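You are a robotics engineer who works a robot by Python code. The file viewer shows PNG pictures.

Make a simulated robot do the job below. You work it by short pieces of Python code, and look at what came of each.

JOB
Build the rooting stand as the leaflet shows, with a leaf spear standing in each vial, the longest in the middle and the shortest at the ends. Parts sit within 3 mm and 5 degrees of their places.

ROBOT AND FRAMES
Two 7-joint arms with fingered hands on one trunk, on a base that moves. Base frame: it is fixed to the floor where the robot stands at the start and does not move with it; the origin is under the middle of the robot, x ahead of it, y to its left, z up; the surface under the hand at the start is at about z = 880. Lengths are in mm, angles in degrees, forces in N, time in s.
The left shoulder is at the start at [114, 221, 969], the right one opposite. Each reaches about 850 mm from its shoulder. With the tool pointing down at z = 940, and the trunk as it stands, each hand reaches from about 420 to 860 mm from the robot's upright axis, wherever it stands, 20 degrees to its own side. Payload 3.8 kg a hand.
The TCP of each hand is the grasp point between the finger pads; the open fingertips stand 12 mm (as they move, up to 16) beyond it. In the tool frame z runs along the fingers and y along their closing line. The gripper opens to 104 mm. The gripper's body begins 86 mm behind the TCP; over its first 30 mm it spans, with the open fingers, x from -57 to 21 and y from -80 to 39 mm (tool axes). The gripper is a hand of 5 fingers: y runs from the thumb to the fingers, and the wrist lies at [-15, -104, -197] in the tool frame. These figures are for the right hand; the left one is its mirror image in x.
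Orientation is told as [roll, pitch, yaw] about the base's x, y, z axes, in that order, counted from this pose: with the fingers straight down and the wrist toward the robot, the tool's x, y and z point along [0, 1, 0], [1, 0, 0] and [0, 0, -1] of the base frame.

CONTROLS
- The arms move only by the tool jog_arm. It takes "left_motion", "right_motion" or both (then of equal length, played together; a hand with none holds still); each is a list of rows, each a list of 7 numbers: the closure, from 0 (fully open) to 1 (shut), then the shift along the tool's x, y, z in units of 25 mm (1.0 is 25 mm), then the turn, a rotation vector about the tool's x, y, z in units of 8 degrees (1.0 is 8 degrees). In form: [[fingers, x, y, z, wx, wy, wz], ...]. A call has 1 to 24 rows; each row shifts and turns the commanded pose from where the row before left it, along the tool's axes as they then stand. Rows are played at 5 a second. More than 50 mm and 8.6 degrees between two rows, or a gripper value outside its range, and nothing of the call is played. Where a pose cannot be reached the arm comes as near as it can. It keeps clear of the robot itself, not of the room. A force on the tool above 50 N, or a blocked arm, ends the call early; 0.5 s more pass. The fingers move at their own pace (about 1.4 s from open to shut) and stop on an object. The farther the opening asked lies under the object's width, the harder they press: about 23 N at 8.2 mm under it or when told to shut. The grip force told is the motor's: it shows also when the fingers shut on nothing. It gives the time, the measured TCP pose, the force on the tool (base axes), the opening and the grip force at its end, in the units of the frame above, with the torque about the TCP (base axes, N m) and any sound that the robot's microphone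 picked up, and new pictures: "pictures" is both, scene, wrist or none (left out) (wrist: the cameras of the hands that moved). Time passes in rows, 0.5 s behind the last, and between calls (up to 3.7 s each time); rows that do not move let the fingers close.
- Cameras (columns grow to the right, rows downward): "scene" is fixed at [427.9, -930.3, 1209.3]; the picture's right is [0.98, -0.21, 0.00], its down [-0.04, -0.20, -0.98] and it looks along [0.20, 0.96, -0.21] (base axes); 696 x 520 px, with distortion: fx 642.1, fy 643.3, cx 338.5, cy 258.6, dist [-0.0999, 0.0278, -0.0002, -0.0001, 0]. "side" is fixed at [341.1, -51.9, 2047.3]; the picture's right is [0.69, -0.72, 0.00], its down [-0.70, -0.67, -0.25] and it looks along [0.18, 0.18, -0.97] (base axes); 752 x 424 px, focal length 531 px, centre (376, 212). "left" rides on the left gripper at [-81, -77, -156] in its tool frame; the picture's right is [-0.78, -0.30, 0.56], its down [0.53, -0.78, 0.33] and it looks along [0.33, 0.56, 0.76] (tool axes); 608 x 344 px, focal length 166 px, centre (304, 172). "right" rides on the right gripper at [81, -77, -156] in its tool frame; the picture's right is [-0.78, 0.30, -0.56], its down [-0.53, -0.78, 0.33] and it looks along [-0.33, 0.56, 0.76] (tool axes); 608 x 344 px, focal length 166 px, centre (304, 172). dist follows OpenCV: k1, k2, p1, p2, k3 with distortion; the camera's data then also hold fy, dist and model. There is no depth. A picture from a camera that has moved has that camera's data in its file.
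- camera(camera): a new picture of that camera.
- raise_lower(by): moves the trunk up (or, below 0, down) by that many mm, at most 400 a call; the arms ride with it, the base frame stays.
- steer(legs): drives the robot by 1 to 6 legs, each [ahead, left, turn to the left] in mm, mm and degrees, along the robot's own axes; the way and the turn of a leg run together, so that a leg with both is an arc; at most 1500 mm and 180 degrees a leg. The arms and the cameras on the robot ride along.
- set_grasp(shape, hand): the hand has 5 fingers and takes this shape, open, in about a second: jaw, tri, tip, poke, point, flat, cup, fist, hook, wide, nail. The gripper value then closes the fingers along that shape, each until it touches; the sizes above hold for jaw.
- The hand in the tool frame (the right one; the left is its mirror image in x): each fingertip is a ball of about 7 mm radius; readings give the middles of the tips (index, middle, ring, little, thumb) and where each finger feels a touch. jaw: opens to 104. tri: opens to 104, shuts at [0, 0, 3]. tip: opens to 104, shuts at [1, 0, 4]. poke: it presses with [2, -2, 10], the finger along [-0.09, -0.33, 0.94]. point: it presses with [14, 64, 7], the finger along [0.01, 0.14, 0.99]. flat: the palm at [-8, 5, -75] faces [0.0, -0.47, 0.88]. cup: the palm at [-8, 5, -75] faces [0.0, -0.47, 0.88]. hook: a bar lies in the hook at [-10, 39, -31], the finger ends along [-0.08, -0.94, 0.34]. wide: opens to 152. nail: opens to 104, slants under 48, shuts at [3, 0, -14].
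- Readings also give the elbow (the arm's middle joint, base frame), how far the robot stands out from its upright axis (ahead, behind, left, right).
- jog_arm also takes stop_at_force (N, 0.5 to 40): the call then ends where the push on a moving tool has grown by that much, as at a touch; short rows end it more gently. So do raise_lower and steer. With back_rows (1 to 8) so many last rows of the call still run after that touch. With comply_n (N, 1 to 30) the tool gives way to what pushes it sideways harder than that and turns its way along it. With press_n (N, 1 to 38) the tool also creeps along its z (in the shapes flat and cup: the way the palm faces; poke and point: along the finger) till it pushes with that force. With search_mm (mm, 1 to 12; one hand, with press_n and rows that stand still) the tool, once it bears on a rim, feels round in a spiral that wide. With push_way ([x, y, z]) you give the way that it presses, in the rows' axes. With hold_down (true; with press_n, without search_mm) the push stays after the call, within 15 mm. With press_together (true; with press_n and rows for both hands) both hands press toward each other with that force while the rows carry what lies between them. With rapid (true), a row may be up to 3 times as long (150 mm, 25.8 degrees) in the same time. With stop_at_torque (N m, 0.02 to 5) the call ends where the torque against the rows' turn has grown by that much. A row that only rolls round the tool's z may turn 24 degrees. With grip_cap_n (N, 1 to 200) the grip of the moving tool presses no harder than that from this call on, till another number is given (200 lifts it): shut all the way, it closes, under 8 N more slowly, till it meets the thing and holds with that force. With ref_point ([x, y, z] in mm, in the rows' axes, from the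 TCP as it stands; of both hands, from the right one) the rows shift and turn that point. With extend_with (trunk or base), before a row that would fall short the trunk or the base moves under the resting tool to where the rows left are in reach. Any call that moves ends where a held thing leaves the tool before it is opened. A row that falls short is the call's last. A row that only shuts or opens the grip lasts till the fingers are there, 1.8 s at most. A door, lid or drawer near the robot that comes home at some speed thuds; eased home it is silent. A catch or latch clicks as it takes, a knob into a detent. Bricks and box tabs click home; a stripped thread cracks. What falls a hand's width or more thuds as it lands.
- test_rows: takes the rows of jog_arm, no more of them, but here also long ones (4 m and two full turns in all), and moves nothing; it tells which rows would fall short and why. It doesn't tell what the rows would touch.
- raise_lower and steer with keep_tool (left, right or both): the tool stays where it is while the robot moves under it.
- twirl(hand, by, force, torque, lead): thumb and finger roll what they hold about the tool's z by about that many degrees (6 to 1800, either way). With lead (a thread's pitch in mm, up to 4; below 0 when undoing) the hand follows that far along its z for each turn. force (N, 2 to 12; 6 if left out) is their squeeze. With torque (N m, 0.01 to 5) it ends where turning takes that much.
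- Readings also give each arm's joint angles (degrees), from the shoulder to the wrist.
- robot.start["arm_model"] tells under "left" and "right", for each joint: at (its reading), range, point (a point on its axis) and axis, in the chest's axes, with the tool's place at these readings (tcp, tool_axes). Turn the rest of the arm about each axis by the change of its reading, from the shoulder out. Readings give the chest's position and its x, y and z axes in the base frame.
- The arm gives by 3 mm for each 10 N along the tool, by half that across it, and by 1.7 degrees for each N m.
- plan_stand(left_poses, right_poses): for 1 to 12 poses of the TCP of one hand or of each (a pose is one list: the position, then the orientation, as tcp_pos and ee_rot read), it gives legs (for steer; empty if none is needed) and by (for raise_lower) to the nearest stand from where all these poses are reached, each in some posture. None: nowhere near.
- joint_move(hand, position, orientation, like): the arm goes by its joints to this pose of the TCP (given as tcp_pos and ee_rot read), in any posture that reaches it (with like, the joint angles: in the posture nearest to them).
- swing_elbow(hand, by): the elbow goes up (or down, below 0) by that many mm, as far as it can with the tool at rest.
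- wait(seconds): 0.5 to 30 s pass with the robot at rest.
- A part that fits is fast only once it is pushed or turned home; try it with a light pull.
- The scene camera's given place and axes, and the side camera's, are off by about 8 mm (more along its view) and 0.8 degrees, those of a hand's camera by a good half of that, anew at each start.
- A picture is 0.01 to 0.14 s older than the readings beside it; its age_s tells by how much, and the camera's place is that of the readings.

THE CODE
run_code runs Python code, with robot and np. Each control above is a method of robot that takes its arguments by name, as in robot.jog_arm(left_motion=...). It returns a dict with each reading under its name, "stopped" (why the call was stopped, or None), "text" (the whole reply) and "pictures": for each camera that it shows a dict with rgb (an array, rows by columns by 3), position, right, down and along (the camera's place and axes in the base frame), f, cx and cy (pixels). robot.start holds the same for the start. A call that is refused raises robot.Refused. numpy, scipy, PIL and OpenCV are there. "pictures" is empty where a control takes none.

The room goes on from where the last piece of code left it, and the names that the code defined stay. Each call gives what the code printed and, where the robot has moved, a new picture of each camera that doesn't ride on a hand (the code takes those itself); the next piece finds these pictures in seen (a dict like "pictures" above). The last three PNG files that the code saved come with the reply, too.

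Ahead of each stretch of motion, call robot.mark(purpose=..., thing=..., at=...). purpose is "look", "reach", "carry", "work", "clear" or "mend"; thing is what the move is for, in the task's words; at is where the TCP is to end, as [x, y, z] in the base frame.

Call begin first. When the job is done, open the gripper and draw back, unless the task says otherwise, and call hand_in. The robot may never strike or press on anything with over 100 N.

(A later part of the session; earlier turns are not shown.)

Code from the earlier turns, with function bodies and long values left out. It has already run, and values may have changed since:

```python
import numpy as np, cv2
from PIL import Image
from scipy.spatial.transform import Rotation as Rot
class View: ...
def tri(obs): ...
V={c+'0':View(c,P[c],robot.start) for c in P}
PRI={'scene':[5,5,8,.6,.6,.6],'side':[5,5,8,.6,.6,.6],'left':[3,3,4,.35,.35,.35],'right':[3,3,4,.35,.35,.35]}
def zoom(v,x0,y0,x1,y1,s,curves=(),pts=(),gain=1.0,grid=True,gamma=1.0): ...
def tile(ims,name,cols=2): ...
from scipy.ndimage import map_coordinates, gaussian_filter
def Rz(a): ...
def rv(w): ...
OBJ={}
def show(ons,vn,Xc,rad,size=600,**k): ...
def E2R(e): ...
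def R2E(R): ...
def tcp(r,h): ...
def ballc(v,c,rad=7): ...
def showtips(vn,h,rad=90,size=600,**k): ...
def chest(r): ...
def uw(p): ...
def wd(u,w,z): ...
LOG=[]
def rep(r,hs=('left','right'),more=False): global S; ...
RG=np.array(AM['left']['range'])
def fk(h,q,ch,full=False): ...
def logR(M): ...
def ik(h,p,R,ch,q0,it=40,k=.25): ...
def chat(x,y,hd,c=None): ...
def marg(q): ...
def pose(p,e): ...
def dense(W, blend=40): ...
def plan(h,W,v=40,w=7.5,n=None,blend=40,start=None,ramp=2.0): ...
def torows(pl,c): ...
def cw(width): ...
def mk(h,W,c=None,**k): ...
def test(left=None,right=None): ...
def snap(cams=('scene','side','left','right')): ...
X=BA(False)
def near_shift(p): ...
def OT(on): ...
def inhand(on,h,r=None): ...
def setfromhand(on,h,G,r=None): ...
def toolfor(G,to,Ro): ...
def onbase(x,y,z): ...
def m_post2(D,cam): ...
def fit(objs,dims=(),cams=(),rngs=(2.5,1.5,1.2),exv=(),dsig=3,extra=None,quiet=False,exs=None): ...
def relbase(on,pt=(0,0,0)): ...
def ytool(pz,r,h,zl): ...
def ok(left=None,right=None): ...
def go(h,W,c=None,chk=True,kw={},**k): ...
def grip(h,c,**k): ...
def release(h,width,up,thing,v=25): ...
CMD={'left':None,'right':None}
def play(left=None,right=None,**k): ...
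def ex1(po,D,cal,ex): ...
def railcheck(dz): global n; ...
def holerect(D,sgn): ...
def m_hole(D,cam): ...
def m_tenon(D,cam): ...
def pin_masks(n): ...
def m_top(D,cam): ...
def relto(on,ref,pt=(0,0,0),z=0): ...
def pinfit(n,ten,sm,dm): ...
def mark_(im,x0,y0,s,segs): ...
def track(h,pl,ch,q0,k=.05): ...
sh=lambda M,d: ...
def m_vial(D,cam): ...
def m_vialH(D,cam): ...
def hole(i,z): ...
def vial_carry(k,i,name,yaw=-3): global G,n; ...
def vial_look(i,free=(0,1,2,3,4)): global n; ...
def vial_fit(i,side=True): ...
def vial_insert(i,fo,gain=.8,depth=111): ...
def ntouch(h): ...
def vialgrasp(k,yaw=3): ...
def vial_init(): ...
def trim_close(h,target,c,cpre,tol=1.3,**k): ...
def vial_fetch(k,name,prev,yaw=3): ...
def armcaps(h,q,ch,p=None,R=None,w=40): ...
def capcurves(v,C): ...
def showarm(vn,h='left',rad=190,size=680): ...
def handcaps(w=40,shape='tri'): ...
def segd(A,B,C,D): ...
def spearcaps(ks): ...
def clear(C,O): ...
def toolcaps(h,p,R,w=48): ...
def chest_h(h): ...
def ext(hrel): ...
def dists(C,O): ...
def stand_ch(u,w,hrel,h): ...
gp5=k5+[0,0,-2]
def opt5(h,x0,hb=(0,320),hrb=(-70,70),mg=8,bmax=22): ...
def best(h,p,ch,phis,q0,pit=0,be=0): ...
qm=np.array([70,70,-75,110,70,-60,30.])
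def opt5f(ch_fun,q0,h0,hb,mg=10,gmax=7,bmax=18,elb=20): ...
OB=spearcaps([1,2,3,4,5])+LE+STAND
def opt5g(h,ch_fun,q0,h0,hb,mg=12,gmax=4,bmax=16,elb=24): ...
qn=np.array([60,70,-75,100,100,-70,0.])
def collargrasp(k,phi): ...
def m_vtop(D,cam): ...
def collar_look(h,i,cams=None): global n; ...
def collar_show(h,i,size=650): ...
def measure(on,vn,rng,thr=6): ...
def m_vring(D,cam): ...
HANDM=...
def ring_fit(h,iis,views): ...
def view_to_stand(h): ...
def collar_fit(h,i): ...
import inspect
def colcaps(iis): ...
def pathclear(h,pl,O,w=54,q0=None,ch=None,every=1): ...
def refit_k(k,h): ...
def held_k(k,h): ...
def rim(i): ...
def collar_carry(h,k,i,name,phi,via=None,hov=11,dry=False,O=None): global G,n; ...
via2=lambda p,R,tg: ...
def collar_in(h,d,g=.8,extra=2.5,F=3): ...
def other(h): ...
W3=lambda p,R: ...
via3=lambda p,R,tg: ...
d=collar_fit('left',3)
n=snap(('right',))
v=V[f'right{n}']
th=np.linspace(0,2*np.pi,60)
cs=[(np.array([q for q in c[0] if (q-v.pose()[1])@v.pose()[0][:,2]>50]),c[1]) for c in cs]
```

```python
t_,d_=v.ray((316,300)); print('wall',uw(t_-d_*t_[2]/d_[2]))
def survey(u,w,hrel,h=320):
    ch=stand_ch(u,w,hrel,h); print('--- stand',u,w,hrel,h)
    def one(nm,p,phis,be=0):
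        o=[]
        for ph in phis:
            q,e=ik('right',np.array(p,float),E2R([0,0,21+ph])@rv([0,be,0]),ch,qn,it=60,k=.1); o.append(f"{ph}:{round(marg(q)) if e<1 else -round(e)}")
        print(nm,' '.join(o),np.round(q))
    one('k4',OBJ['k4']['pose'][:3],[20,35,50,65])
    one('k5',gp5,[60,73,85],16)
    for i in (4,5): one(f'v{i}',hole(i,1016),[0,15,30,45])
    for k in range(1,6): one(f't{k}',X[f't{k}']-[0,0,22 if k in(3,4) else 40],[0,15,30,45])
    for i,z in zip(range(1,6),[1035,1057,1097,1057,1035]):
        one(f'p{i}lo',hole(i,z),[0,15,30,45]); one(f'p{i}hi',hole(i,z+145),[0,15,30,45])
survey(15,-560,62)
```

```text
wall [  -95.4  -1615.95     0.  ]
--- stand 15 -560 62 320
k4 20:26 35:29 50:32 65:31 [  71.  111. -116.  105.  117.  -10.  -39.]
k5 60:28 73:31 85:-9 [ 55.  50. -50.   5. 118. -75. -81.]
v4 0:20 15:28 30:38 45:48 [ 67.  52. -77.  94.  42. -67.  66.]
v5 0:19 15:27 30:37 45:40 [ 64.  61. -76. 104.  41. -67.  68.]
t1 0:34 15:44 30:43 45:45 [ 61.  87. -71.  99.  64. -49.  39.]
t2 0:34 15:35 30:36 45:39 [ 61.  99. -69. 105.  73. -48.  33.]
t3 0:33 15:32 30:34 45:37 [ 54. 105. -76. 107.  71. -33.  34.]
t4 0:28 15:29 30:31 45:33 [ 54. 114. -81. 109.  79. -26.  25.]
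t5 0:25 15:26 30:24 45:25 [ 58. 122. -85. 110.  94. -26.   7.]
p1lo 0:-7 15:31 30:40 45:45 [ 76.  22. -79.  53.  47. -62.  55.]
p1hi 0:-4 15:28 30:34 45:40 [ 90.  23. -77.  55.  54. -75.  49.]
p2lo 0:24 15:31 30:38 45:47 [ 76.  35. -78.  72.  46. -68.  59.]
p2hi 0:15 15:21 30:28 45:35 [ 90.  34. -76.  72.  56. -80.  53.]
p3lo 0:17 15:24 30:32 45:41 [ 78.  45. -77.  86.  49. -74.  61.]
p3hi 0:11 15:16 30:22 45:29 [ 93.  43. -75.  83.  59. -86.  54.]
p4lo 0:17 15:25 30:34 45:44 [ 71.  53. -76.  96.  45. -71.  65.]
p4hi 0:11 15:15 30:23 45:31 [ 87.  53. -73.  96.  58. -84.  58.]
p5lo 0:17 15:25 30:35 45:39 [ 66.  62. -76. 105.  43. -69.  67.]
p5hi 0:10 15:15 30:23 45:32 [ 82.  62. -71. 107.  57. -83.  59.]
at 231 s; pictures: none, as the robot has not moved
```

```python
xy=np.array(S['robot x, y, heading'],float); print(xy)
goal=np.r_[wd(15,-560,0)[:2],83.]
def r2w(b,p): return np.r_[b[:2],0]+Rz(b[2])@np.array(p,float)
def w2r(b,p): return Rz(-b[2])@(np.array(p,float)-np.r_[b[:2],0])
ch=chest(S); qr=np.array(S['right_joint angles'])
for z,ph in [(1190,35),(1170,35),(1170,45)]:
    pr=w2r(goal,np.r_[OBJ['k4']['pose'][:2]+wd(-25,0,0)[:2],z]); pj=r2w(xy,pr); Rj=E2R([0,0,21+ph-goal[2]+xy[2]])
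    qj,e=ik('right',pj,Rj,ch,qn,it=80,k=.1); print(pr,pj,R2E(Rj),np.round(qj),e,marg(qj))
for t in np.linspace(0,1,11):
    q=qr+(qj-qr)*t; p_,R_=fk('right',q,ch); print(np.round(uw(p_)),np.round(R_[:,2],2),clear(armcaps('right',q,ch,w=104),OB))
```

```text
[  78.3 -151.6   -8.2]
[ 248.2  -513.86 1190.  ] [ 250.67 -695.61 1190.  ] [  0.    0.  -35.2] [ 82. 137. -74. 134.  84. -60.  30.] 2.4830016621947444e-09 9.60097293184566
[ 248.2  -513.86 1170.  ] [ 250.67 -695.61 1170.  ] [  0.    0.  -35.2] [ 79. 138. -77. 135.  82. -55.  31.] 1.608789987102785e-10 8.907638104722707
[ 248.2  -513.86 1170.  ] [ 250.67 -695.61 1170.  ] [  0.    0.  -25.2] [ 81. 138. -78. 132.  90. -53.  15.] 2.336685310334564e-09 9.030314692406279
[ 332. -675. 1201.] [ 0.  0. -1.] (np.float64(304.7), 'tip', 't5')
[ 338. -622. 1225.] [ 0.05  0.55 -0.83] (np.float64(301.7), 'tip', 't5')
[ 341. -603. 1282.] [ 0.19  0.9  -0.4 ] (np.float64(325.5), 'tip', 't5')
[ 333. -628. 1348.] [0.41 0.9  0.13] (np.float64(364.3), 'tip', 't5')
[ 308. -691. 1396.] [0.63 0.56 0.53] (np.float64(416.6), 'tip', 't5')
[ 264. -769. 1408.] [0.77 0.02 0.64] (np.float64(470.3), 'fing', 't5')
[ 203. -836. 1381.] [ 0.75 -0.5   0.43] (np.float64(524.6), 'fing', 't5')
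[ 135. -871. 1325.] [ 0.59 -0.81 -0.01] (np.float64(571.1), 'fing', 't5')
[  70. -862. 1259.] [ 0.36 -0.78 -0.51] (np.float64(609.0), 'fing', 't5')
[  19. -815. 1202.] [ 0.14 -0.47 -0.87] (np.float64(638.3), 'fing', 't5')
[ -15. -739. 1170.] [-0. -0. -1.] (np.float64(657.9), 'cam', 'stand')
at 231 s; pictures: none, as the robot has not moved
```

```python
import types
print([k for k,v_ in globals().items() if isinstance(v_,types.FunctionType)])
last=None
for l in LOG:
    b=l['robot x, y, heading']
    if last is None or np.abs(np.array(b)-last).max()>2: print(l['clock'],b,l['text'].split('\n')[-1][:150])
    last=np.array(b)
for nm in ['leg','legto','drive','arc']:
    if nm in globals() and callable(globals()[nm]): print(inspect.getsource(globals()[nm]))
```

```text
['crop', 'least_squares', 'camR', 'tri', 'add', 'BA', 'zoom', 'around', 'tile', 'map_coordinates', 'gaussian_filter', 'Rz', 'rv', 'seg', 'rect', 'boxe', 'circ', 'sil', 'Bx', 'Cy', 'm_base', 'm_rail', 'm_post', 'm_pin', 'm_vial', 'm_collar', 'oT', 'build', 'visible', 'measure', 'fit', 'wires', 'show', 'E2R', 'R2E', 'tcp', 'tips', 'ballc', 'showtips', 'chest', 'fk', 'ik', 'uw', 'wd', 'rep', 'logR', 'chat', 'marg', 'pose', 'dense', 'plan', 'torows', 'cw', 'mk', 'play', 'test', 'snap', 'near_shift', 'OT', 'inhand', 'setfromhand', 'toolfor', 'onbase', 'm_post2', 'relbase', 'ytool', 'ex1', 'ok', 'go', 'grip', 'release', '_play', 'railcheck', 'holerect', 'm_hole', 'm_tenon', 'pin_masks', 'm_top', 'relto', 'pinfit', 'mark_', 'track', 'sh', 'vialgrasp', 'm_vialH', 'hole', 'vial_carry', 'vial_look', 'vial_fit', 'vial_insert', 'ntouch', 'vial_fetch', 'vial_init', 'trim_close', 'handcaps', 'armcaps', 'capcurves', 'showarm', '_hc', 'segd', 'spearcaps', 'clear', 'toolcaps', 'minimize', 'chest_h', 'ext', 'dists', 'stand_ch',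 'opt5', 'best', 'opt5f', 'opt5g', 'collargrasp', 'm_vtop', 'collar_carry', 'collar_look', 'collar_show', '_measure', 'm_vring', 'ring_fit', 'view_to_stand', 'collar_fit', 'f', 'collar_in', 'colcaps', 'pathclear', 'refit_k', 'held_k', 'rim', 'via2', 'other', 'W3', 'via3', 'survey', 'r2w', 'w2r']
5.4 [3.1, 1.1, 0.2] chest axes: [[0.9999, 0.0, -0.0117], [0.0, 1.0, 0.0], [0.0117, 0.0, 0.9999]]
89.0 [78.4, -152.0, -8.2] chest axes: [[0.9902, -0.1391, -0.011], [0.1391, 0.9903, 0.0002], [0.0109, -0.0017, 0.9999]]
at 231 s; pictures: none, as the robot has not moved
```

```python
OBJ['c3']=dict(OBJ['kH'])
p,R=tcp(S,'left'); pk=p+wd(-70,50,75)
robot.mark(purpose='clear',thing='third collar',at=pk.tolist())
Wl=[(p+[0,0,45],R),(p+wd(-10,60,75),Rz(-10)@R)]
rows=[[cw(49),0,0,0,0,0,0]]+mk('left',Wl,c=cw(49),v=[22,35],blend=20,ramp=1.5)
robot.mark(purpose='clear',thing='third collar',at=Wl[-1][0].tolist())
ok(left=rows); play(left=rows)
g4=collargrasp('k4',45)
robot.mark(purpose='reach',thing='fourth collar',at=g4[0].tolist())
rep(robot.set_grasp(shape='tri',hand='right'),hs=('right',))
xy=np.array(S['robot x, y, heading'],float)
pj=r2w(xy,[285,-515,1185]); Rj=E2R([0,0,21+40-goal[2]+xy[2]])
qj,e=ik('right',pj,Rj,chest(S),qn,it=80,k=.1); print(pj,R2E(Rj),np.round(qj),e,marg(qj))
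r=rep(robot.joint_move(hand='right',position=pj.tolist(),orientation=R2E(Rj).tolist(),like=qj.tolist())); CMD['left']=CMD['right']=None
n=snap(('right',)); v=V[f'right{n}']
zoom(v,0,0,608,344,2,gain=1.5,gamma=.6,grid=False).save('a.png'); print(S['stands out'],S['right_elbow'],S['chest position'])
```

```text
t 234.6 stopped: None
  left [489.0, 109.4, 1092.4] [-0.7, -0.7, -3.0] F [0.4, 0.6, -0.2] T [0.0, 0.03, 0.0] w 48.9 g 0.0 q [21, 107, -34, 139, 55, -47, 66]
  > left joints allow a turn about the tool's z of: [20.0, -60.0]
t 235.5 stopped: None
  right [551.9, -511.5, 1199.4] [0.1, -0.1, 1.8] F [0.3, -0.2, 0.1] T [0.04, -0.01, 0.02] w 101.9 g 0.1 q [103, 70, -93, 105, -100, 64, -152]
[ 286.83 -701.98 1185.  ] [  0.    0.  -30.2] [ 75. 130. -71. 129.  86. -55.  28.] 3.4875931419133303e-09 14.846853599983518
t 240.2 stopped: None
  left [488.8, 111.1, 1092.5] [-0.7, -0.6, -3.0] F [0.6, 0.6, 0.9] T [0.05, 0.06, -0.01] w 48.9 g 0.1 q [21, 108, -34, 139, 56, -47, 66]
  right [286.5, -701.6, 1184.8] [0.3, 0.2, -30.0] F [-0.2, -0.5, -0.3] T [-0.01, 0.02, 0.0] w 101.9 g 0.1 q [73, 131, -70, 129, 87, -54, 28]
snap 62
[436.0, 383.0, 580.0, 581.0] [-131.9, -589.1, 1389.8] [51.1, -149.5, 1326.0]
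at 240 s; pictures: scene, side, a.png
```

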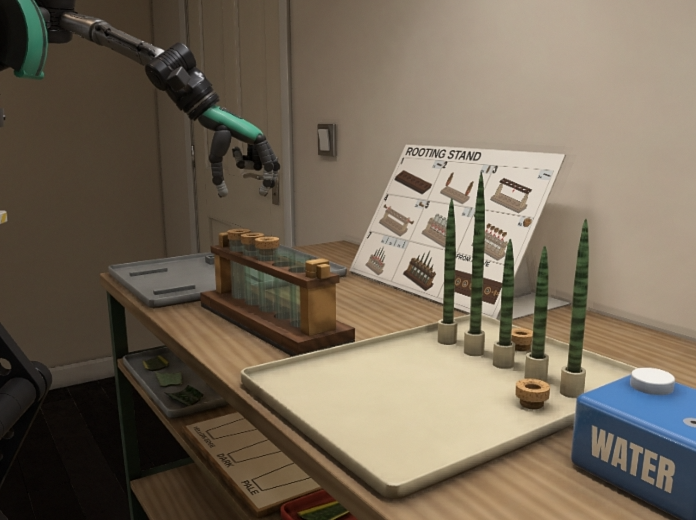

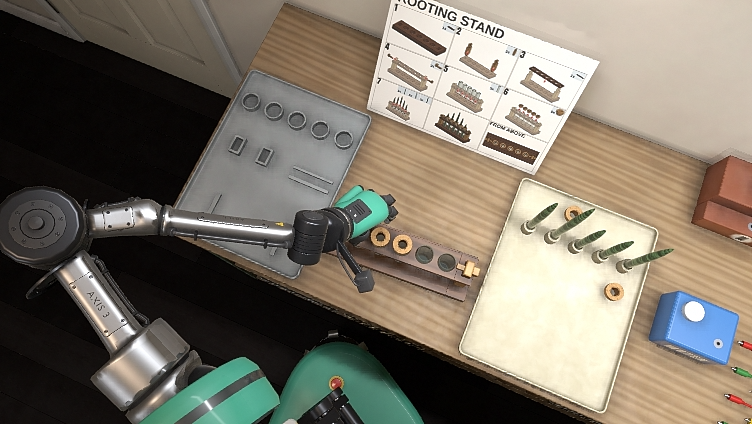

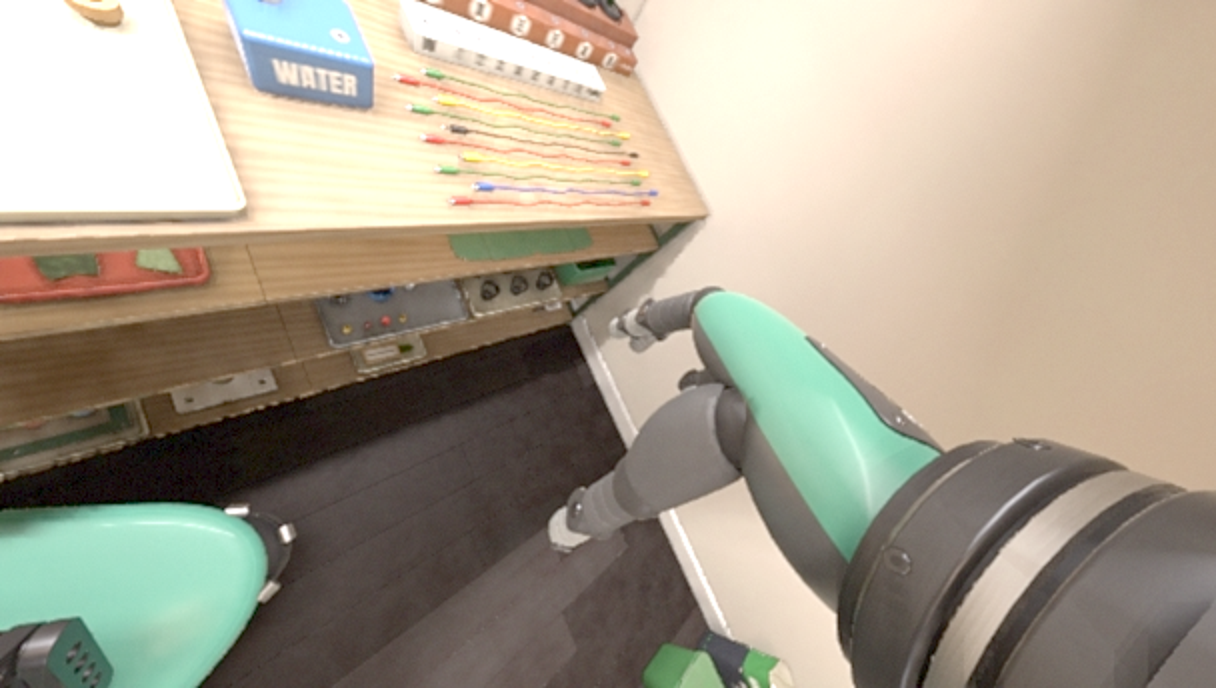

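```python
for px in [(323,338),(345,328),(352,318),(250,343),(150,343)]:
    t_,d_=v.ray(px); print(px,[np.round(uw(t_+d_*(z-t_[2])/d_[2])) for z in (0,300)])
xy=np.array(S['robot x, y, heading'],float)
def legfor(b,g):
    th=np.radians(g[2]-b[2]); dv=w2r(b,np.r_[g[:2],0])[:2]; M=np.array([[np.sin(th),-(1-np.cos(th))],[1-np.cos(th),np.sin(th)]])/th
    return np.r_[np.linalg.solve(M,dv),g[2]-b[2]]
def along(b,L,t):
    th=np.radians(L[2])*t+1e-9; M=np.array([[np.sin(th),-(1-np.cos(th))],[1-np.cos(th),np.sin(th)]])/np.radians(L[2])
    return np.r_[r2w(b,np.r_[M@L[:2],0])[:2],b[2]+L[2]*t]
L=legfor(xy,goal); print(L)
Cl=other('left')+other('right')
for t in np.linspace(0,1,11):
    b=along(xy,L,t); C=[(nm,r2w(b,w2r(xy,A)),r2w(b,w2r(xy,B)),r) for nm,A,B,r in Cl]
    print(np.round(uw(np.r_[b[:2],0])[:2]),round(b[2]),'gap to bench',round(351-uw(np.r_[b[:2],0])[0]-ext(b[2]-21)),clear(C,OB),'R',np.round(uw(r2w(b,w2r(xy,tcp(S,'right')[0])))),'L',np.round(uw(r2w(b,w2r(xy,tcp(S,'left')[0])))),'Lelb',np.round(uw(r2w(b,w2r(xy,S['left_elbow'])))))
```

```text
(323, 338) [array([-1078., -1238.,     0.]), array([ -829., -1106.,   300.])]
(345, 328) [array([-1192., -1455.,     0.]), array([ -917., -1274.,   300.])]
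(352, 318) [array([-1197., -1563.,     0.]), array([ -921., -1359.,   300.])]
(250, 343) [array([-694., -785.,    0.]), array([-531., -755.,  300.])]
(150, 343) [array([-335., -401.,    0.]), array([-252., -457.,  300.])]
[-126.73 -416.07   91.2 ]
[  19. -170.] -8 gap to bench 52 (np.float64(68.6), 'tip', 'stand') R [  16. -758. 1185.] L [ 496.  -71. 1092.] Lelb [ 271.  264. 1399.]
[ -10. -202.] 1 gap to bench 85 (np.float64(60.1), 'tip', 'stand') R [  80. -783. 1185.] L [ 446.  -30. 1092.] Lelb [ 171.  266. 1399.]
[ -33. -239.] 10 gap to bench 118 (np.float64(70.8), 'tip', 'stand') R [ 148. -798. 1185.] L [ 389.    4. 1092.] Lelb [  71.  252. 1399.]
[ -51. -279.] 19 gap to bench 147 (np.float64(107.4), 'tip', 'stand') R [ 217. -802. 1185.] L [ 328.   28. 1092.] Lelb [ -25.  223. 1399.]
[ -61. -321.] 28 gap to bench 152 (np.float64(160.8), 'tip', 'stand') R [ 286. -795. 1185.] L [ 264.   42. 1092.] Lelb [-116.  178. 1399.]
[ -65. -364.] 37 gap to bench 143 (np.float64(221.8), 'tip', 'stand') R [ 353. -777. 1185.] L [ 199.   46. 1092.] Lelb [-198.  120. 1399.]
[ -62. -407.] 47 gap to bench 134 (np.float64(250.3), 'fing', 't5') R [ 416. -749. 1185.] L [ 134.   39. 1092.] Lelb [-270.   49. 1399.]
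[ -52. -450.] 56 gap to bench 116 (np.float64(183.4), 'tip', 't5') R [ 474. -711. 1185.] L [  70.   22. 1092.] Lelb [-330.  -32. 1399.]
[ -36. -490.] 65 gap to bench 93 (np.float64(124.9), 'tip', 't5') R [ 526. -665. 1185.] L [  10.   -5. 1092.] Lelb [-376. -121. 1399.]
[ -13. -527.] 74 gap to bench 65 (np.float64(86.8), 'tip', 't5') R [ 569. -611. 1185.] L [ -45.  -41. 1092.] Lelb [-408. -217. 1399.]
[  15. -560.] 83 gap to bench 34 (np.float64(86.4), 'tip', 't2') R [ 603. -550. 1185.] L [ -93.  -85. 1092.] Lelb [-424. -316. 1399.]
at 240 s; pictures: none, as the robot has not moved
```

```python
r=rep(robot.steer(legs=[[float(L[0]),float(L[1]),float(L[2])]])); CMD['left']=CMD['right']=None
b=np.array(S['robot x, y, heading']); print(b,uw(np.r_[b[:2],0]),S['chest position'],S['chest axes'])
n=snap(('scene','side','right'))
zoom(V[f'right{n}'],0,0,608,344,2,gain=1.1,grid=False,pts=[OBJ['k4']['pose'][:3],OBJ['k5']['pose'][:3]]+[X[f't{k}'] for k in range(1,6)]+[hole(i,1006.5) for i in (4,5)]).save('a.png')
```

```text
t 245.1 stopped: None
  left [-58.0, -114.4, 1093.9] [-0.7, -0.7, 88.5] F [0.3, -0.2, 0.0] T [0.01, 0.0, 0.03] w 48.9 g 0.2 q [21, 108, -34, 139, 56, -47, 66]
  right [759.8, -292.4, 1184.1] [0.1, 0.0, 61.6] F [0.6, -0.3, 0.2] T [0.01, 0.0, 0.02] w 101.9 g 0.0 q [73, 131, -70, 129, 87, -54, 27]
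  > cut short: leg 1
[ 218.5 -519.5   83.6] [  17.82 -563.3     0.  ] [214.7, -544.8, 1325.6] [[0.1099, 0.9939, -0.0109], [-0.9939, 0.1099, 0.0004], [0.0016, 0.0108, 0.9999]]
snap 63
at 245 s; pictures: scene, side, a.png
```

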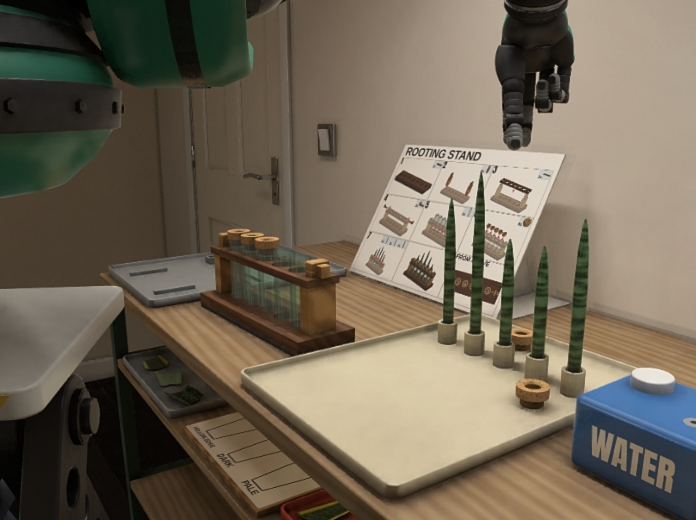

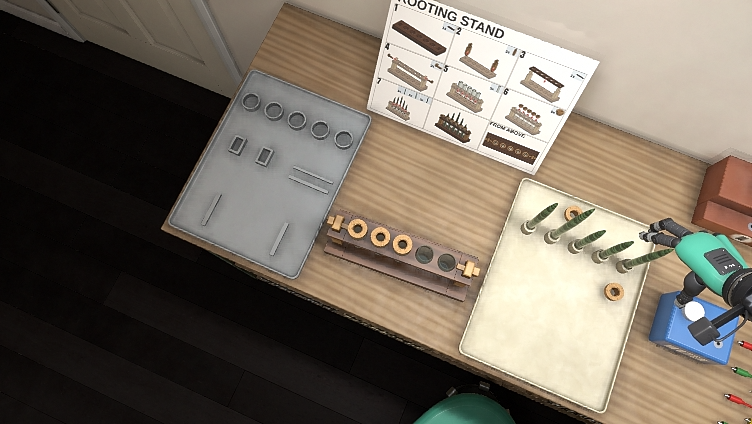

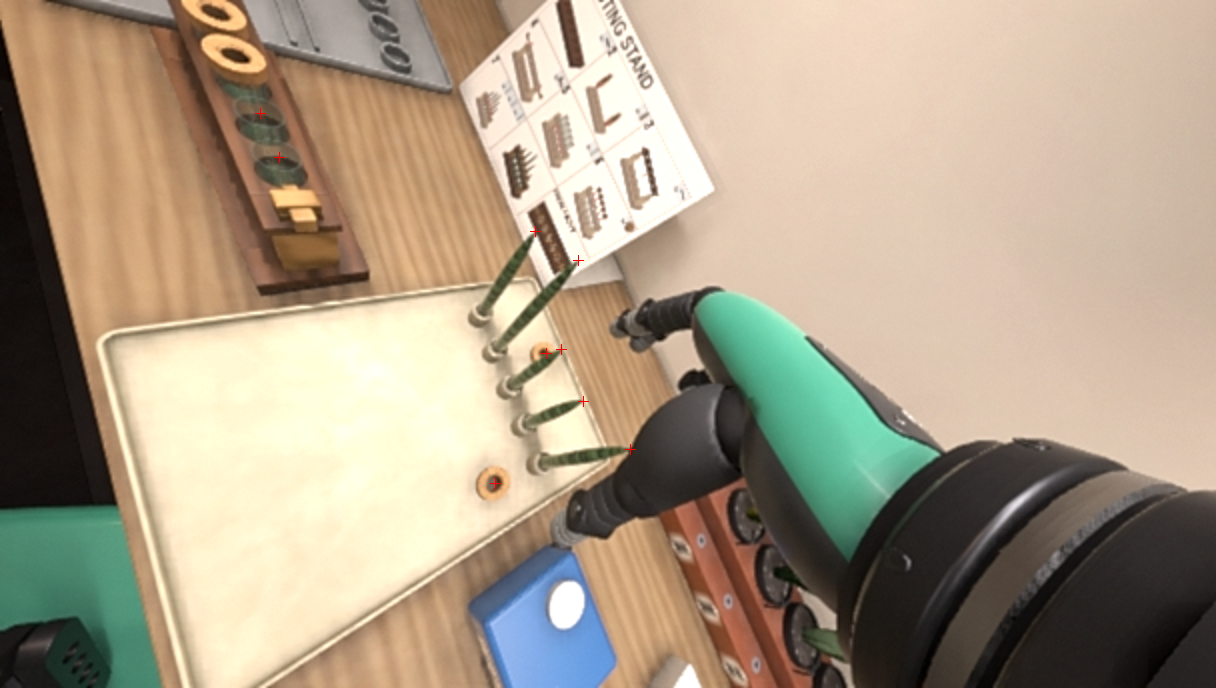

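```python
print(S['text']); print({k:v for k,v in S.items() if k not in('text','pictures') and not k.startswith(('left','right'))})
for c in ['scene','side']:
    a=V[f'{c}63'].rgb.astype(float); b_=V[f'{c}60'].rgb.astype(float)
    Image.fromarray(np.clip(np.abs(gaussian_filter(a-b_,(.7,.7,0)))*5,0,255).astype(np.uint8)).save(f'd{c}.png')
```

```text
clock: 245.1
left_tcp_pos: [-58.0, -114.4, 1093.9]
left_ee_rot: [-0.7, -0.7, 88.5]
left_ft_force: [0.3, -0.2, 0.0]
left_ft_torque: [0.01, 0.0, 0.03]
left_width: 48.9
left_finger_force: 0.2
left_shape: tri
left_fingertips: [[-8.7, 31.3, 4.1], [8.9, 32.0, 3.2], [24.7, -7.2, -54.9], [36.1, -7.8, -62.4], [0.4, -32.6, 3.0]]
left_joint angles: [21.1, 107.6, -33.7, 139.2, 56.0, -46.9, 65.5]
left_elbow: [-284.6, -454.4, 1399.5]
right_tcp_pos: [759.8, -292.4, 1184.1]
right_ee_rot: [0.1, 0.0, 61.6]
right_ft_force: [0.6, -0.3, 0.2]
right_ft_torque: [0.01, 0.0, 0.02]
right_width: 101.9
right_finger_force: 0.0
right_shape: tri
right_fingertips: [[9.6, 58.2, 3.3], [-9.2, 59.0, 4.0], [-25.5, -6.7, -54.0], [-36.4, -8.4, -62.4], [-0.3, -59.8, 2.6]]
right_joint angles: [72.8, 131.1, -69.6, 129.1, 87.2, -53.9, 27.4]
right_elbow: [658.4, -714.2, 1387.6]
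trunk travel left (down, up): [-396.0, 61.0]
robot x, y, heading: [218.5, -519.5, 83.6]
stands out: [436.0, 363.0, 580.0, 581.0]
chest position: [214.7, -544.8, 1325.6]
chest axes: [[0.1099, 0.9939, -0.0109], [-0.9939, 0.1099, 0.0004], [0.0016, 0.0108, 0.9999]]
cut short: leg 1
{'stopped': None, 'clock': 245.1, 'trunk travel left (down, up)': [-396.0, 61.0], 'robot x, y, heading': [218.5, -519.5, 83.6], 'stands out': [436.0, 363.0, 580.0, 581.0], 'chest position': [214.7, -544.8, 1325.6], 'chest axes': [[0.1099, 0.9939, -0.0109], [-0.9939, 0.1099, 0.0004], [0.0016, 0.0108, 0.9999]], 'cut short': 'leg 1'}
at 245 s; pictures: dscene.png, dside.png
```

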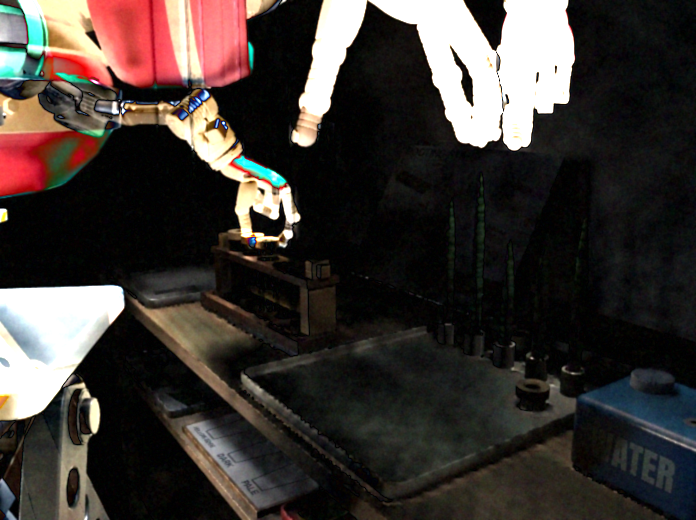

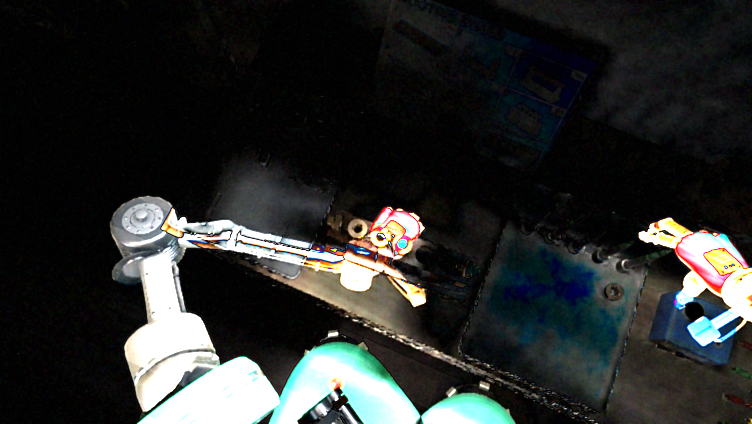

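```python
import cv2
def shift(c,n0,n1,box):
    x0,y0,x1,y1=box
    a=cv2.cvtColor(V[f'{c}{n0}'].rgb,cv2.COLOR_RGB2GRAY).astype(np.float32); b=cv2.cvtColor(V[f'{c}{n1}'].rgb,cv2.COLOR_RGB2GRAY).astype(np.float32)
    a=np.log(a+10); b=np.log(b+10); a=(a-gaussian_filter(a,4))[y0:y1,x0:x1]; b=(b-gaussian_filter(b,4))[y0:y1,x0:x1]
    w=np.eye(2,3,dtype=np.float32); cc,w=cv2.findTransformECC(a,b,w,cv2.MOTION_TRANSLATION,(3,100,1e-6),None,3); return np.round(w[:,2],2),round(cc,2)
for nm,c,box in [('jug','scene',(575,365,690,480)),('leaflet','scene',(370,150,440,280)),('stand','scene',(200,275,355,350)),('k4','scene',(505,370,590,410)),('spear','scene',(430,180,600,360)),('door','scene',(290,115,345,165)),('traycorner','scene',(360,440,470,500)),('ltray','side',(225,80,350,150)),('stand','side',(420,240,480,300)),('tray','side',(500,175,640,300)),('leaf','side',(380,10,590,160)),('door','side',(20,5,240,90))]:
    try: print(nm,c,shift(c,60,63,box))
    except Exception as e: print(nm,'fail')
tile([zoom(V[f'side{k}'],380,300,620,424,4,gain=2,gamma=.7) for k in (60,63)],'a.png',cols=1)
v=V['right63']; zoom(v,0,150,200,344,5,gain=2,gamma=.6).save('b.png')
```

```text
jug scene (array([ 0.01, -0.02], dtype=float32), 1.0)
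leaflet scene (array([ 0., -0.], dtype=float32), 1.0)
stand scene (array([-0.04,  0.01], dtype=float32), 0.98)
k4 scene (array([0.02, 0.04], dtype=float32), 0.99)
spear scene (array([0.01, 0.02], dtype=float32), 1.0)
door scene (array([-0.09, -0.03], dtype=float32), 0.72)
traycorner scene (array([-0.02, -0.06], dtype=float32), 0.99)
ltray side (array([0.01, 0.01], dtype=float32), 1.0)
stand side (array([-0.03, -0.02], dtype=float32), 0.98)
tray side (array([-0.03,  0.03], dtype=float32), 0.99)
leaf side (array([0., 0.], dtype=float32), 1.0)
door side (array([0.02, 0.01], dtype=float32), 0.99)
at 245 s; pictures: a.png, b.png
```

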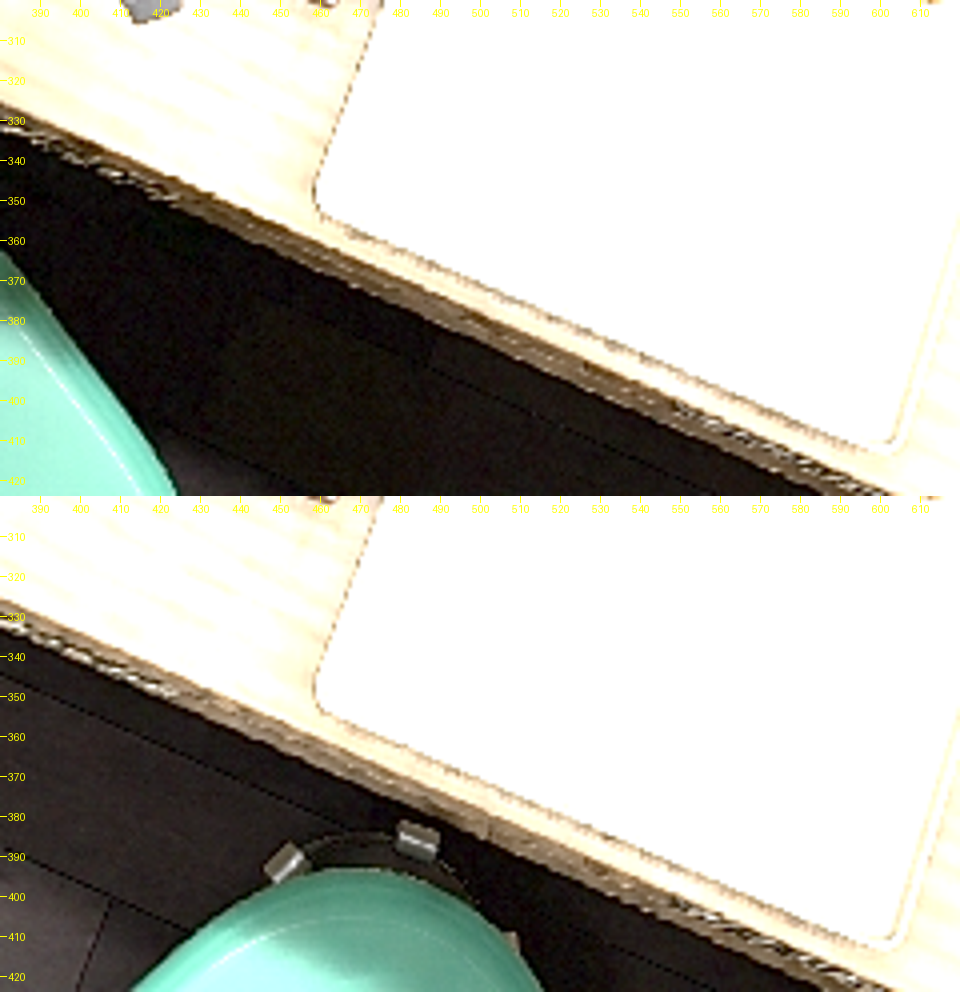

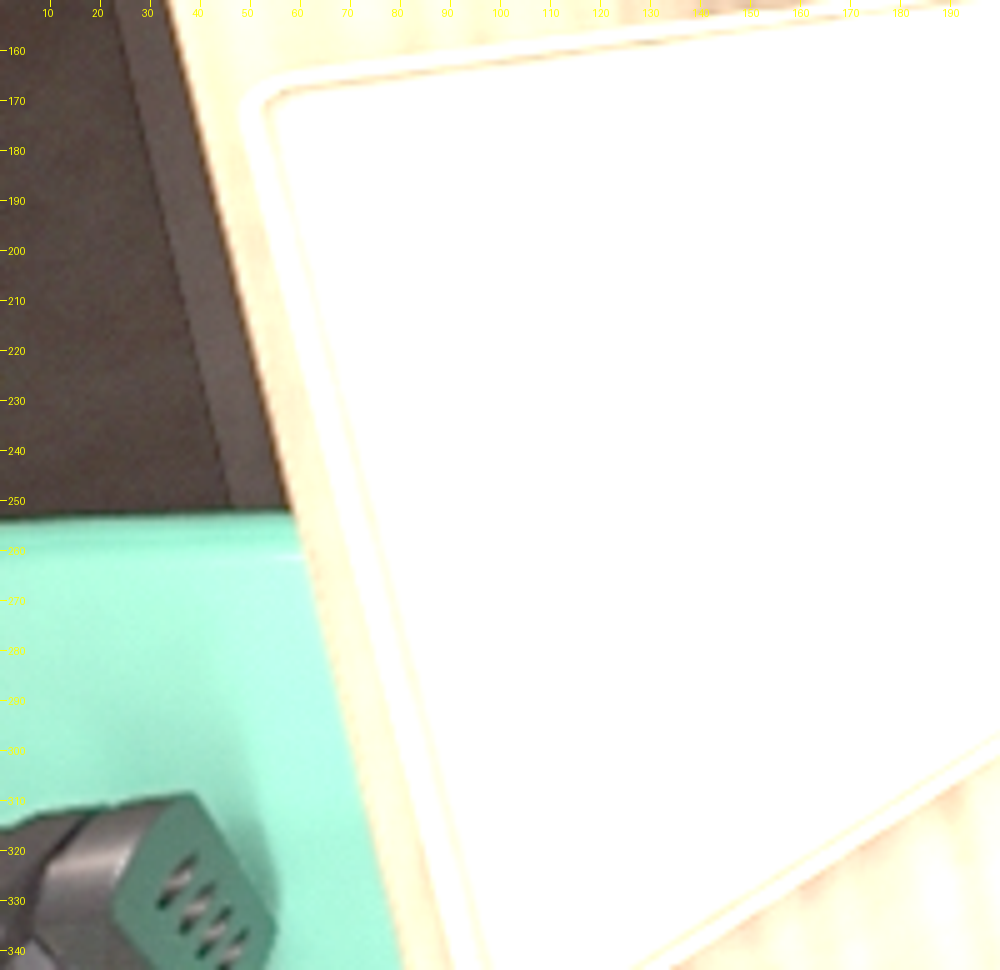

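```python
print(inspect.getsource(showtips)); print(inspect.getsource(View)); print(HANDM['right'], PRI)
for k in ['k4','k5','base','top','c1','c2','c3']: print(k,OBJ[k]['pose'],OBJ[k]['views'],OBJ[k]['free'])
tile([showtips(f'{c}63','right') for c in ['scene','side']]+[show(['base','top','c3','c2','w4','w5'],'right63',hole(4,980),150,600),show(['k4','k5'],'right63',(OBJ['k4']['pose'][:3]+OBJ['k5']['pose'][:3])/2,130,600)],'a.png')
```

```text
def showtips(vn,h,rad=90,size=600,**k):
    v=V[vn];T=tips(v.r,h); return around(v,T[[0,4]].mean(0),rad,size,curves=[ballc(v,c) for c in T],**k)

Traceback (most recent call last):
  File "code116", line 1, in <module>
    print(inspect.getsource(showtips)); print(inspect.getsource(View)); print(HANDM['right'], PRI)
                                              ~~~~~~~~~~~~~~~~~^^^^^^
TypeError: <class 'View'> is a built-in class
at 245 s; pictures: none, as the robot has not moved
```

```python
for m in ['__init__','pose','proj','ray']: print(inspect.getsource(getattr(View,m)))
print(HANDM['right'], PRI)
for k in ['k4','k5','base','top','c1','c2','c3']: print(k,OBJ[k]['pose'],OBJ[k]['views'],OBJ[k]['free'])
tile([showtips(f'{c}63','right') for c in ['scene','side']]+[show(['base','top','c3','c2','w4','w5'],'right63',hole(4,980),150,600),show(['k4','k5'],'right63',(OBJ['k4']['pose'][:3]+OBJ['k5']['pose'][:3])/2,130,600)],'a.png')
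```

```text
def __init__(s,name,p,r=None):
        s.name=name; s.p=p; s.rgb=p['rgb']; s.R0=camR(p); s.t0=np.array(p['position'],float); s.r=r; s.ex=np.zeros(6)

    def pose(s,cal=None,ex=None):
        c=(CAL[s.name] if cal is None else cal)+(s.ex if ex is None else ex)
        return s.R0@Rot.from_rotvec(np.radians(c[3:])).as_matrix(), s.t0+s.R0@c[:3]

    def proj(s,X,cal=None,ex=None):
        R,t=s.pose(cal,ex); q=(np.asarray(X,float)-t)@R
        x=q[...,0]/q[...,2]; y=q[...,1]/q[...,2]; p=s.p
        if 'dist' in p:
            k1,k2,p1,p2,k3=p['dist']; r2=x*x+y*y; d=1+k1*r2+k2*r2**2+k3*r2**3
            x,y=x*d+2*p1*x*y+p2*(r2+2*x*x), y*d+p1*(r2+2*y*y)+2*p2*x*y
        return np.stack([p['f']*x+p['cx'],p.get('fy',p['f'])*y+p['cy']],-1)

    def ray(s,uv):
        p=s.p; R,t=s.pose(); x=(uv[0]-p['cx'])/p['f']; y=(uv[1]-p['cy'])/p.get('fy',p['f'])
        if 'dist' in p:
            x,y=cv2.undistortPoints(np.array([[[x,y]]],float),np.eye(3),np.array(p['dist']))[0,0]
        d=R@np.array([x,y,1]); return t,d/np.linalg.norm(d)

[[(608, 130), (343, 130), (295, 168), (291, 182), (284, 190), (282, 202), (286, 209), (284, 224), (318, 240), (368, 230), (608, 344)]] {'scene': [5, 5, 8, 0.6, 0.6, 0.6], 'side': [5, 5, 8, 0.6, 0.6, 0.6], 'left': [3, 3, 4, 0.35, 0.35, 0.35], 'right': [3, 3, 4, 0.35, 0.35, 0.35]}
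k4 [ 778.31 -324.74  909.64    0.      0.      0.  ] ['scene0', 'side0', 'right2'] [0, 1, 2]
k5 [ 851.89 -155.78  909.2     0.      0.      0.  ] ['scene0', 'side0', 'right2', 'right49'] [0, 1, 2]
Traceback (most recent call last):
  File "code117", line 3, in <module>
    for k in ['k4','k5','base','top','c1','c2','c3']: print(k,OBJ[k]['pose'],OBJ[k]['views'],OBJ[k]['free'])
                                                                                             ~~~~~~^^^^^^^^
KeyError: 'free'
at 245 s; pictures: none, as the robot has not moved
```

```python
for k in ['base','top','c1','c2','c3']: print(k,OBJ[k]['pose'],OBJ[k].get('views'))
tile([showtips(f'{c}63','right') for c in ['scene','side']]+[show(['base','top','c3','c2','w4','w5'],'right63',hole(4,980),150,600),show(['k4','k5'],'right63',(OBJ['k4']['pose'][:3]+OBJ['k5']['pose'][:3])/2,130,600)],'a.png')
```

```text
base [520.24  55.62 905.59   0.     0.    24.38] ['scene0', 'left0', 'right0', 'side2', 'left2', 'right2', 'left4', 'right4', 'left9', 'left11', 'left14']
top [520.5   56.03 987.33   0.     0.    24.24] ['scene37', 'side37']
c1 [ 481.22  140.25 1018.52   -0.15    0.4    20.89] ['scene52', 'left52']
c2 [ 499.72   98.9  1019.25    0.63   -1.47   19.16] ['scene56', 'left56']
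c3 [ 521.25   57.26 1019.37    1.44    0.46   26.19] ['scene60', 'left60']
at 245 s; pictures: a.png
```

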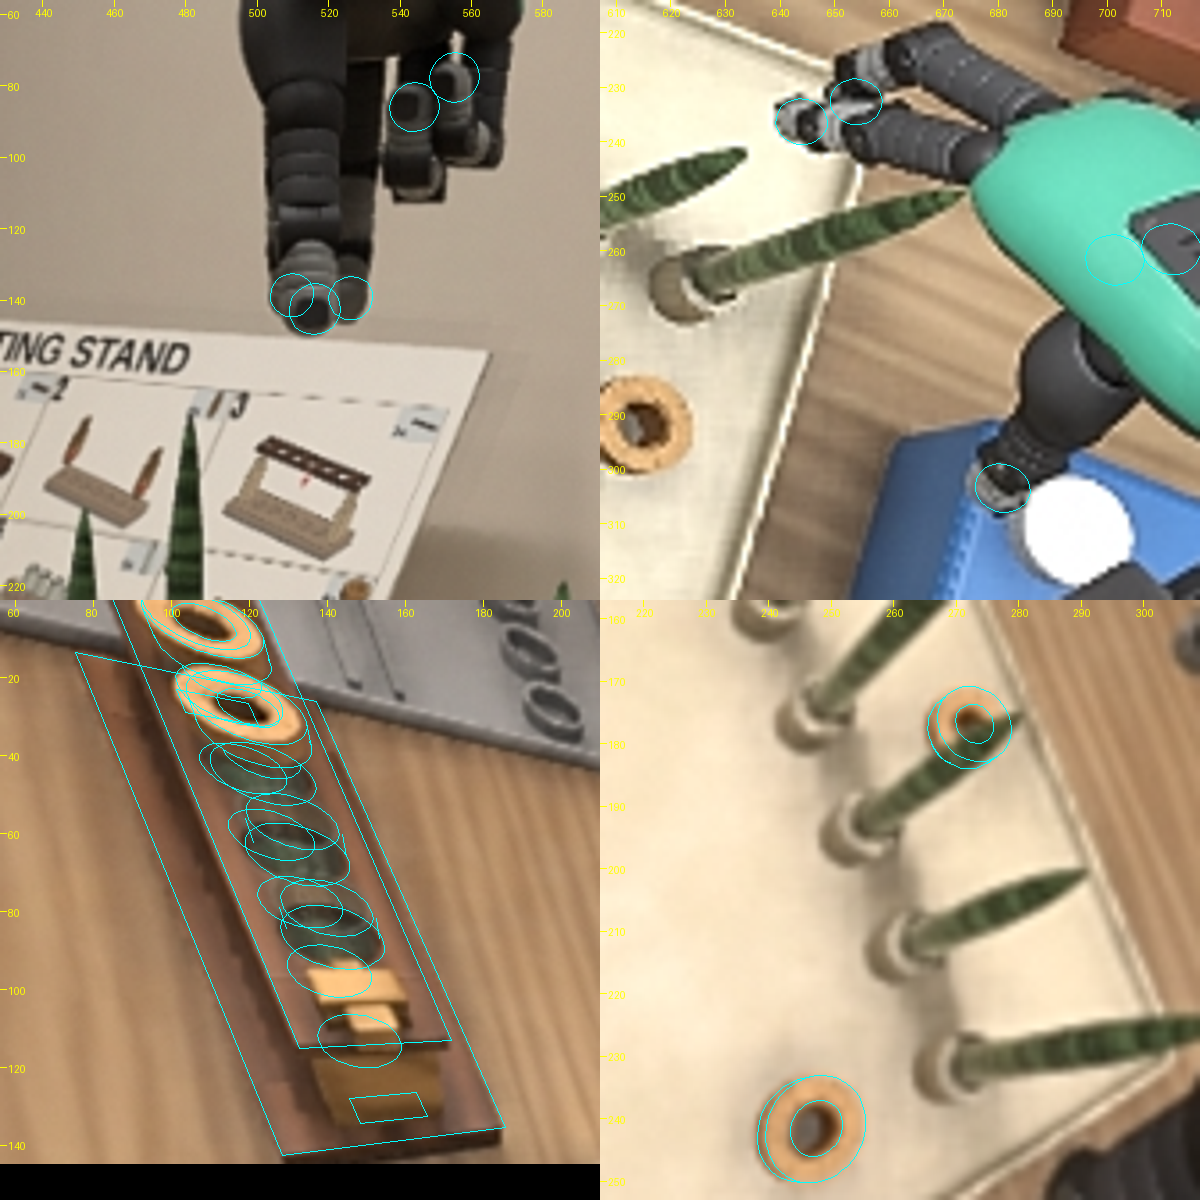

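```python
def onz(v,px,z): t_,d_=v.ray(px); return t_+d_*(z-t_[2])/d_[2]
cap=tri([(V['scene63'],(653,374)),(V['side63'],(694.5,311)),(V['right63'],(283,302))]); print('jug cap',uw(cap))
for px in [(663,295),(733,307),(733,362),(657,343)]: print(uw(onz(V['side60'],px,cap[2]-15)))
JUG=[('jug',wd(585,-760,930),wd(640,-760,930),55)]
ch=chest(S); q0=np.array(S['right_joint angles'])
for ph in [30,40,50,60,70,80]:
    p,R=collargrasp('k4',ph); q,e=ik('right',p,R,ch,q0,it=80,k=.1)
    print(ph,np.round(q),round(e,1),round(marg(q)),[clear(armcaps('right',q,ch,p+[0,0,z],R,w=54)[:-4],OB+JUG) for z in (0,80)])
```

```text
jug cap [ 619.1  -717.19  966.82]
[ 630.61 -658.    951.82]
[ 663.04 -794.24  951.82]
[ 557.61 -819.96  951.82]
[ 533.77 -672.71  951.82]
30 [  70.  112. -118.  117.   12.  -29.   94.] 0.0 27 [(np.float64(12.4), 'fing', 't5'), (np.float64(13.1), 'fing', 't5')]
40 [  75.  114. -121.  114.   18.  -20.   77.] 0.0 26 [(np.float64(8.0), 'curl', 't5'), (np.float64(8.5), 'curl', 't5')]
50 [  75.  115. -121.  111.   35.  -11.   52.] 0.0 26 [(np.float64(2.6), 'curl', 't5'), (np.float64(3.2), 'curl', 't5')]
60 [ 43. 110. -99. 108.  85.   4.   4.] 0.0 36 [(np.float64(0.5), 'curl', 't5'), (np.float64(1.2), 'curl', 't5')]
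70 [  85.  115. -126.  104.  120.  -16.  -51.] 0.0 21 [(np.float64(-0.2), 'palm', 't5'), (np.float64(3.6), 'curl', 't5')]
80 [  93.  116. -129.   99.  126.  -26.  -66.] 0.0 18 [(np.float64(-0.2), 'palm', 't5'), (np.float64(4.1), 'palm', 't5')]
at 245 s; pictures: none, as the robot has not moved
```

```python
JUG=[('jug',wd(555,-690,930),wd(625,-680,930),25),('jug',wd(619,-717,950),wd(619,-717,951),22)]
def leaned(ph,lean,az=180):
    ax=wd(-np.sin(np.radians(az)),np.cos(np.radians(az)),0)   # body leans toward bench azimuth az
    return Rot.from_rotvec(np.radians(lean)*ax).as_matrix()@E2R([0,0,21+ph])
c4=OBJ['k4']['pose'][:3]
for ph in [10,20,30,40,50]:
    for lean in [0,6,10]:
        R=leaned(ph,lean); p=c4+[0,0,-5.6]-R@[0,.7,3.4]
        q,e=ik('right',p,R,ch,q0,it=80,k=.1)
        print(ph,lean,np.round(q),round(marg(q)),np.round(np.degrees(R[2,:2])),[clear(armcaps('right',q,ch,p+[0,0,z],R,w=52)[:-4],OB+JUG) for z in (0,80)])
```

```text
10 0 [  62.  107. -110.  119.   17.  -46.  111.] 25 [0. 0.] [(np.float64(3.5), 'fing', 't5'), (np.float64(4.3), 'fing', 't5')]
10 6 [  63.  106. -114.  121.    6.  -51.  119.] 23 [-1.  6.] [(np.float64(8.2), 'fing', 't5'), (np.float64(8.9), 'fing', 't5')]
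10 10 [  62.  104. -116.  122.    0.  -56.  123.] 22 [-2. 10.] [(np.float64(10.4), 'fing', 't5'), (np.float64(11.2), 'fing', 't5')]
20 0 [  64.  109. -113.  118.   14.  -37.  103.] 26 [0. 0.] [(np.float64(6.8), 'fing', 't5'), (np.float64(7.5), 'fing', 't5')]
20 6 [  66.  109. -117.  120.    2.  -43.  112.] 24 [-2.  6.] [(np.float64(11.0), 'fing', 't5'), (np.float64(11.7), 'fing', 't5')]
20 10 [  65.  107. -119.  121.   -5.  -48.  117.] 23 [-3.  9.] [(np.float64(12.6), 'fing', 't5'), (np.float64(13.4), 'fing', 't5')]
30 0 [  68.  112. -116.  116.   15.  -28.   92.] 28 [0. 0.] [(np.float64(12.4), 'fing', 't5'), (np.float64(13.1), 'fing', 't5')]
30 6 [  71.  112. -121.  119.   -0.  -34.  102.] 25 [-3.  5.] [(np.float64(15.8), 'fing', 't5'), (np.float64(16.5), 'fing', 't5')]
30 10 [  71.  111. -123.  120.   -9.  -38.  108.] 24 [-5.  9.] [(np.float64(17.0), 'fing', 't5'), (np.float64(17.8), 'fing', 't5')]
40 0 [  73.  113. -119.  114.   21.  -20.   76.] 28 [0. 0.] [(np.float64(7.3), 'curl', 't5'), (np.float64(7.8), 'curl', 't5')]
40 6 [  78.  115. -126.  117.    3.  -25.   87.] 21 [-4.  5.] [(np.float64(11.5), 'curl', 't5'), (np.float64(12.1), 'curl', 't5')]
40 10 [  80.  115. -129.  118.   -7.  -28.   94.] 18 [-6.  8.] [(np.float64(14.7), 'curl', 't5'), (np.float64(15.3), 'curl', 't5')]
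50 0 [  73.  114. -119.  111.   37.  -12.   51.] 28 [0. 0.] [(np.float64(2.0), 'curl', 't5'), (np.float64(2.6), 'curl', 't5')]
50 6 [  83.  117. -128.  114.   16.  -16.   64.] 19 [-5.  4.] [(np.float64(6.7), 'curl', 't5'), (np.float64(7.3), 'curl', 't5')]
50 10 [  87.  119. -132.  116.    3.  -19.   71.] 15 [-8.  6.] [(np.float64(10.0), 'curl', 't5'), (np.float64(10.7), 'curl', 't5')]
at 245 s; pictures: none, as the robot has not moved
```

```python
R4=leaned(30,3); g4=(c4+[0,0,-5.4]-R4@[0,.7,3.4],R4); print(g4[0],R2E(R4))
W4=[(g4[0]+wd(-28,10,170),R4),(g4[0]+wd(-10,3,50),R4),(g4[0]+wd(-1,0,20),R4),g4]
kw4=dict(v=[38,38,20,11],blend=[50,20,8])
pathclear('right',plan('right',W4,**kw4),OB+JUG,w=60)
ok(right=mk('right',W4,c=cw(52),**kw4))
```

```text
[ 777.7  -325.35  907.61] [-1.5  -2.6  51.03]
([760, -292, 1184], np.float64(0.0), 15, 98.4, 'tip', 't5')
([759, -295, 1175], np.float64(0.0), 14, 91.0, 'tip', 't5')
([756, -303, 1149], np.float64(0.0), 11, 70.8, 'tip', 't5')
([752, -314, 1114], np.float64(0.0), 7, 52.7, 'tip', 't5')
([751, -322, 1078], np.float64(0.0), 6, 44.3, 'curl', 't5')
([754, -326, 1041], np.float64(0.0), 8, 37.4, 'fing', 't5')
([760, -326, 1005], np.float64(0.0), 12, 30.1, 'curl', 't5')
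([766, -326, 968], np.float64(0.0), 17, 25.2, 'curl', 't5')
([771, -326, 947], np.float64(0.0), 20, 20.3, 'fing', 't5')
([776, -326, 929], np.float64(0.0), 23, 15.1, 'fing', 't5')
([777, -326, 918], np.float64(0.0), 23, 13.9, 'fing', 't5')
([778, -325, 910], np.float64(0.0), 22, 13.5, 'fing', 't5')
([778, -325, 908], np.float64(0.0), 21, 13.4, 'fing', 't5')
at 245 s; pictures: scene, side
```

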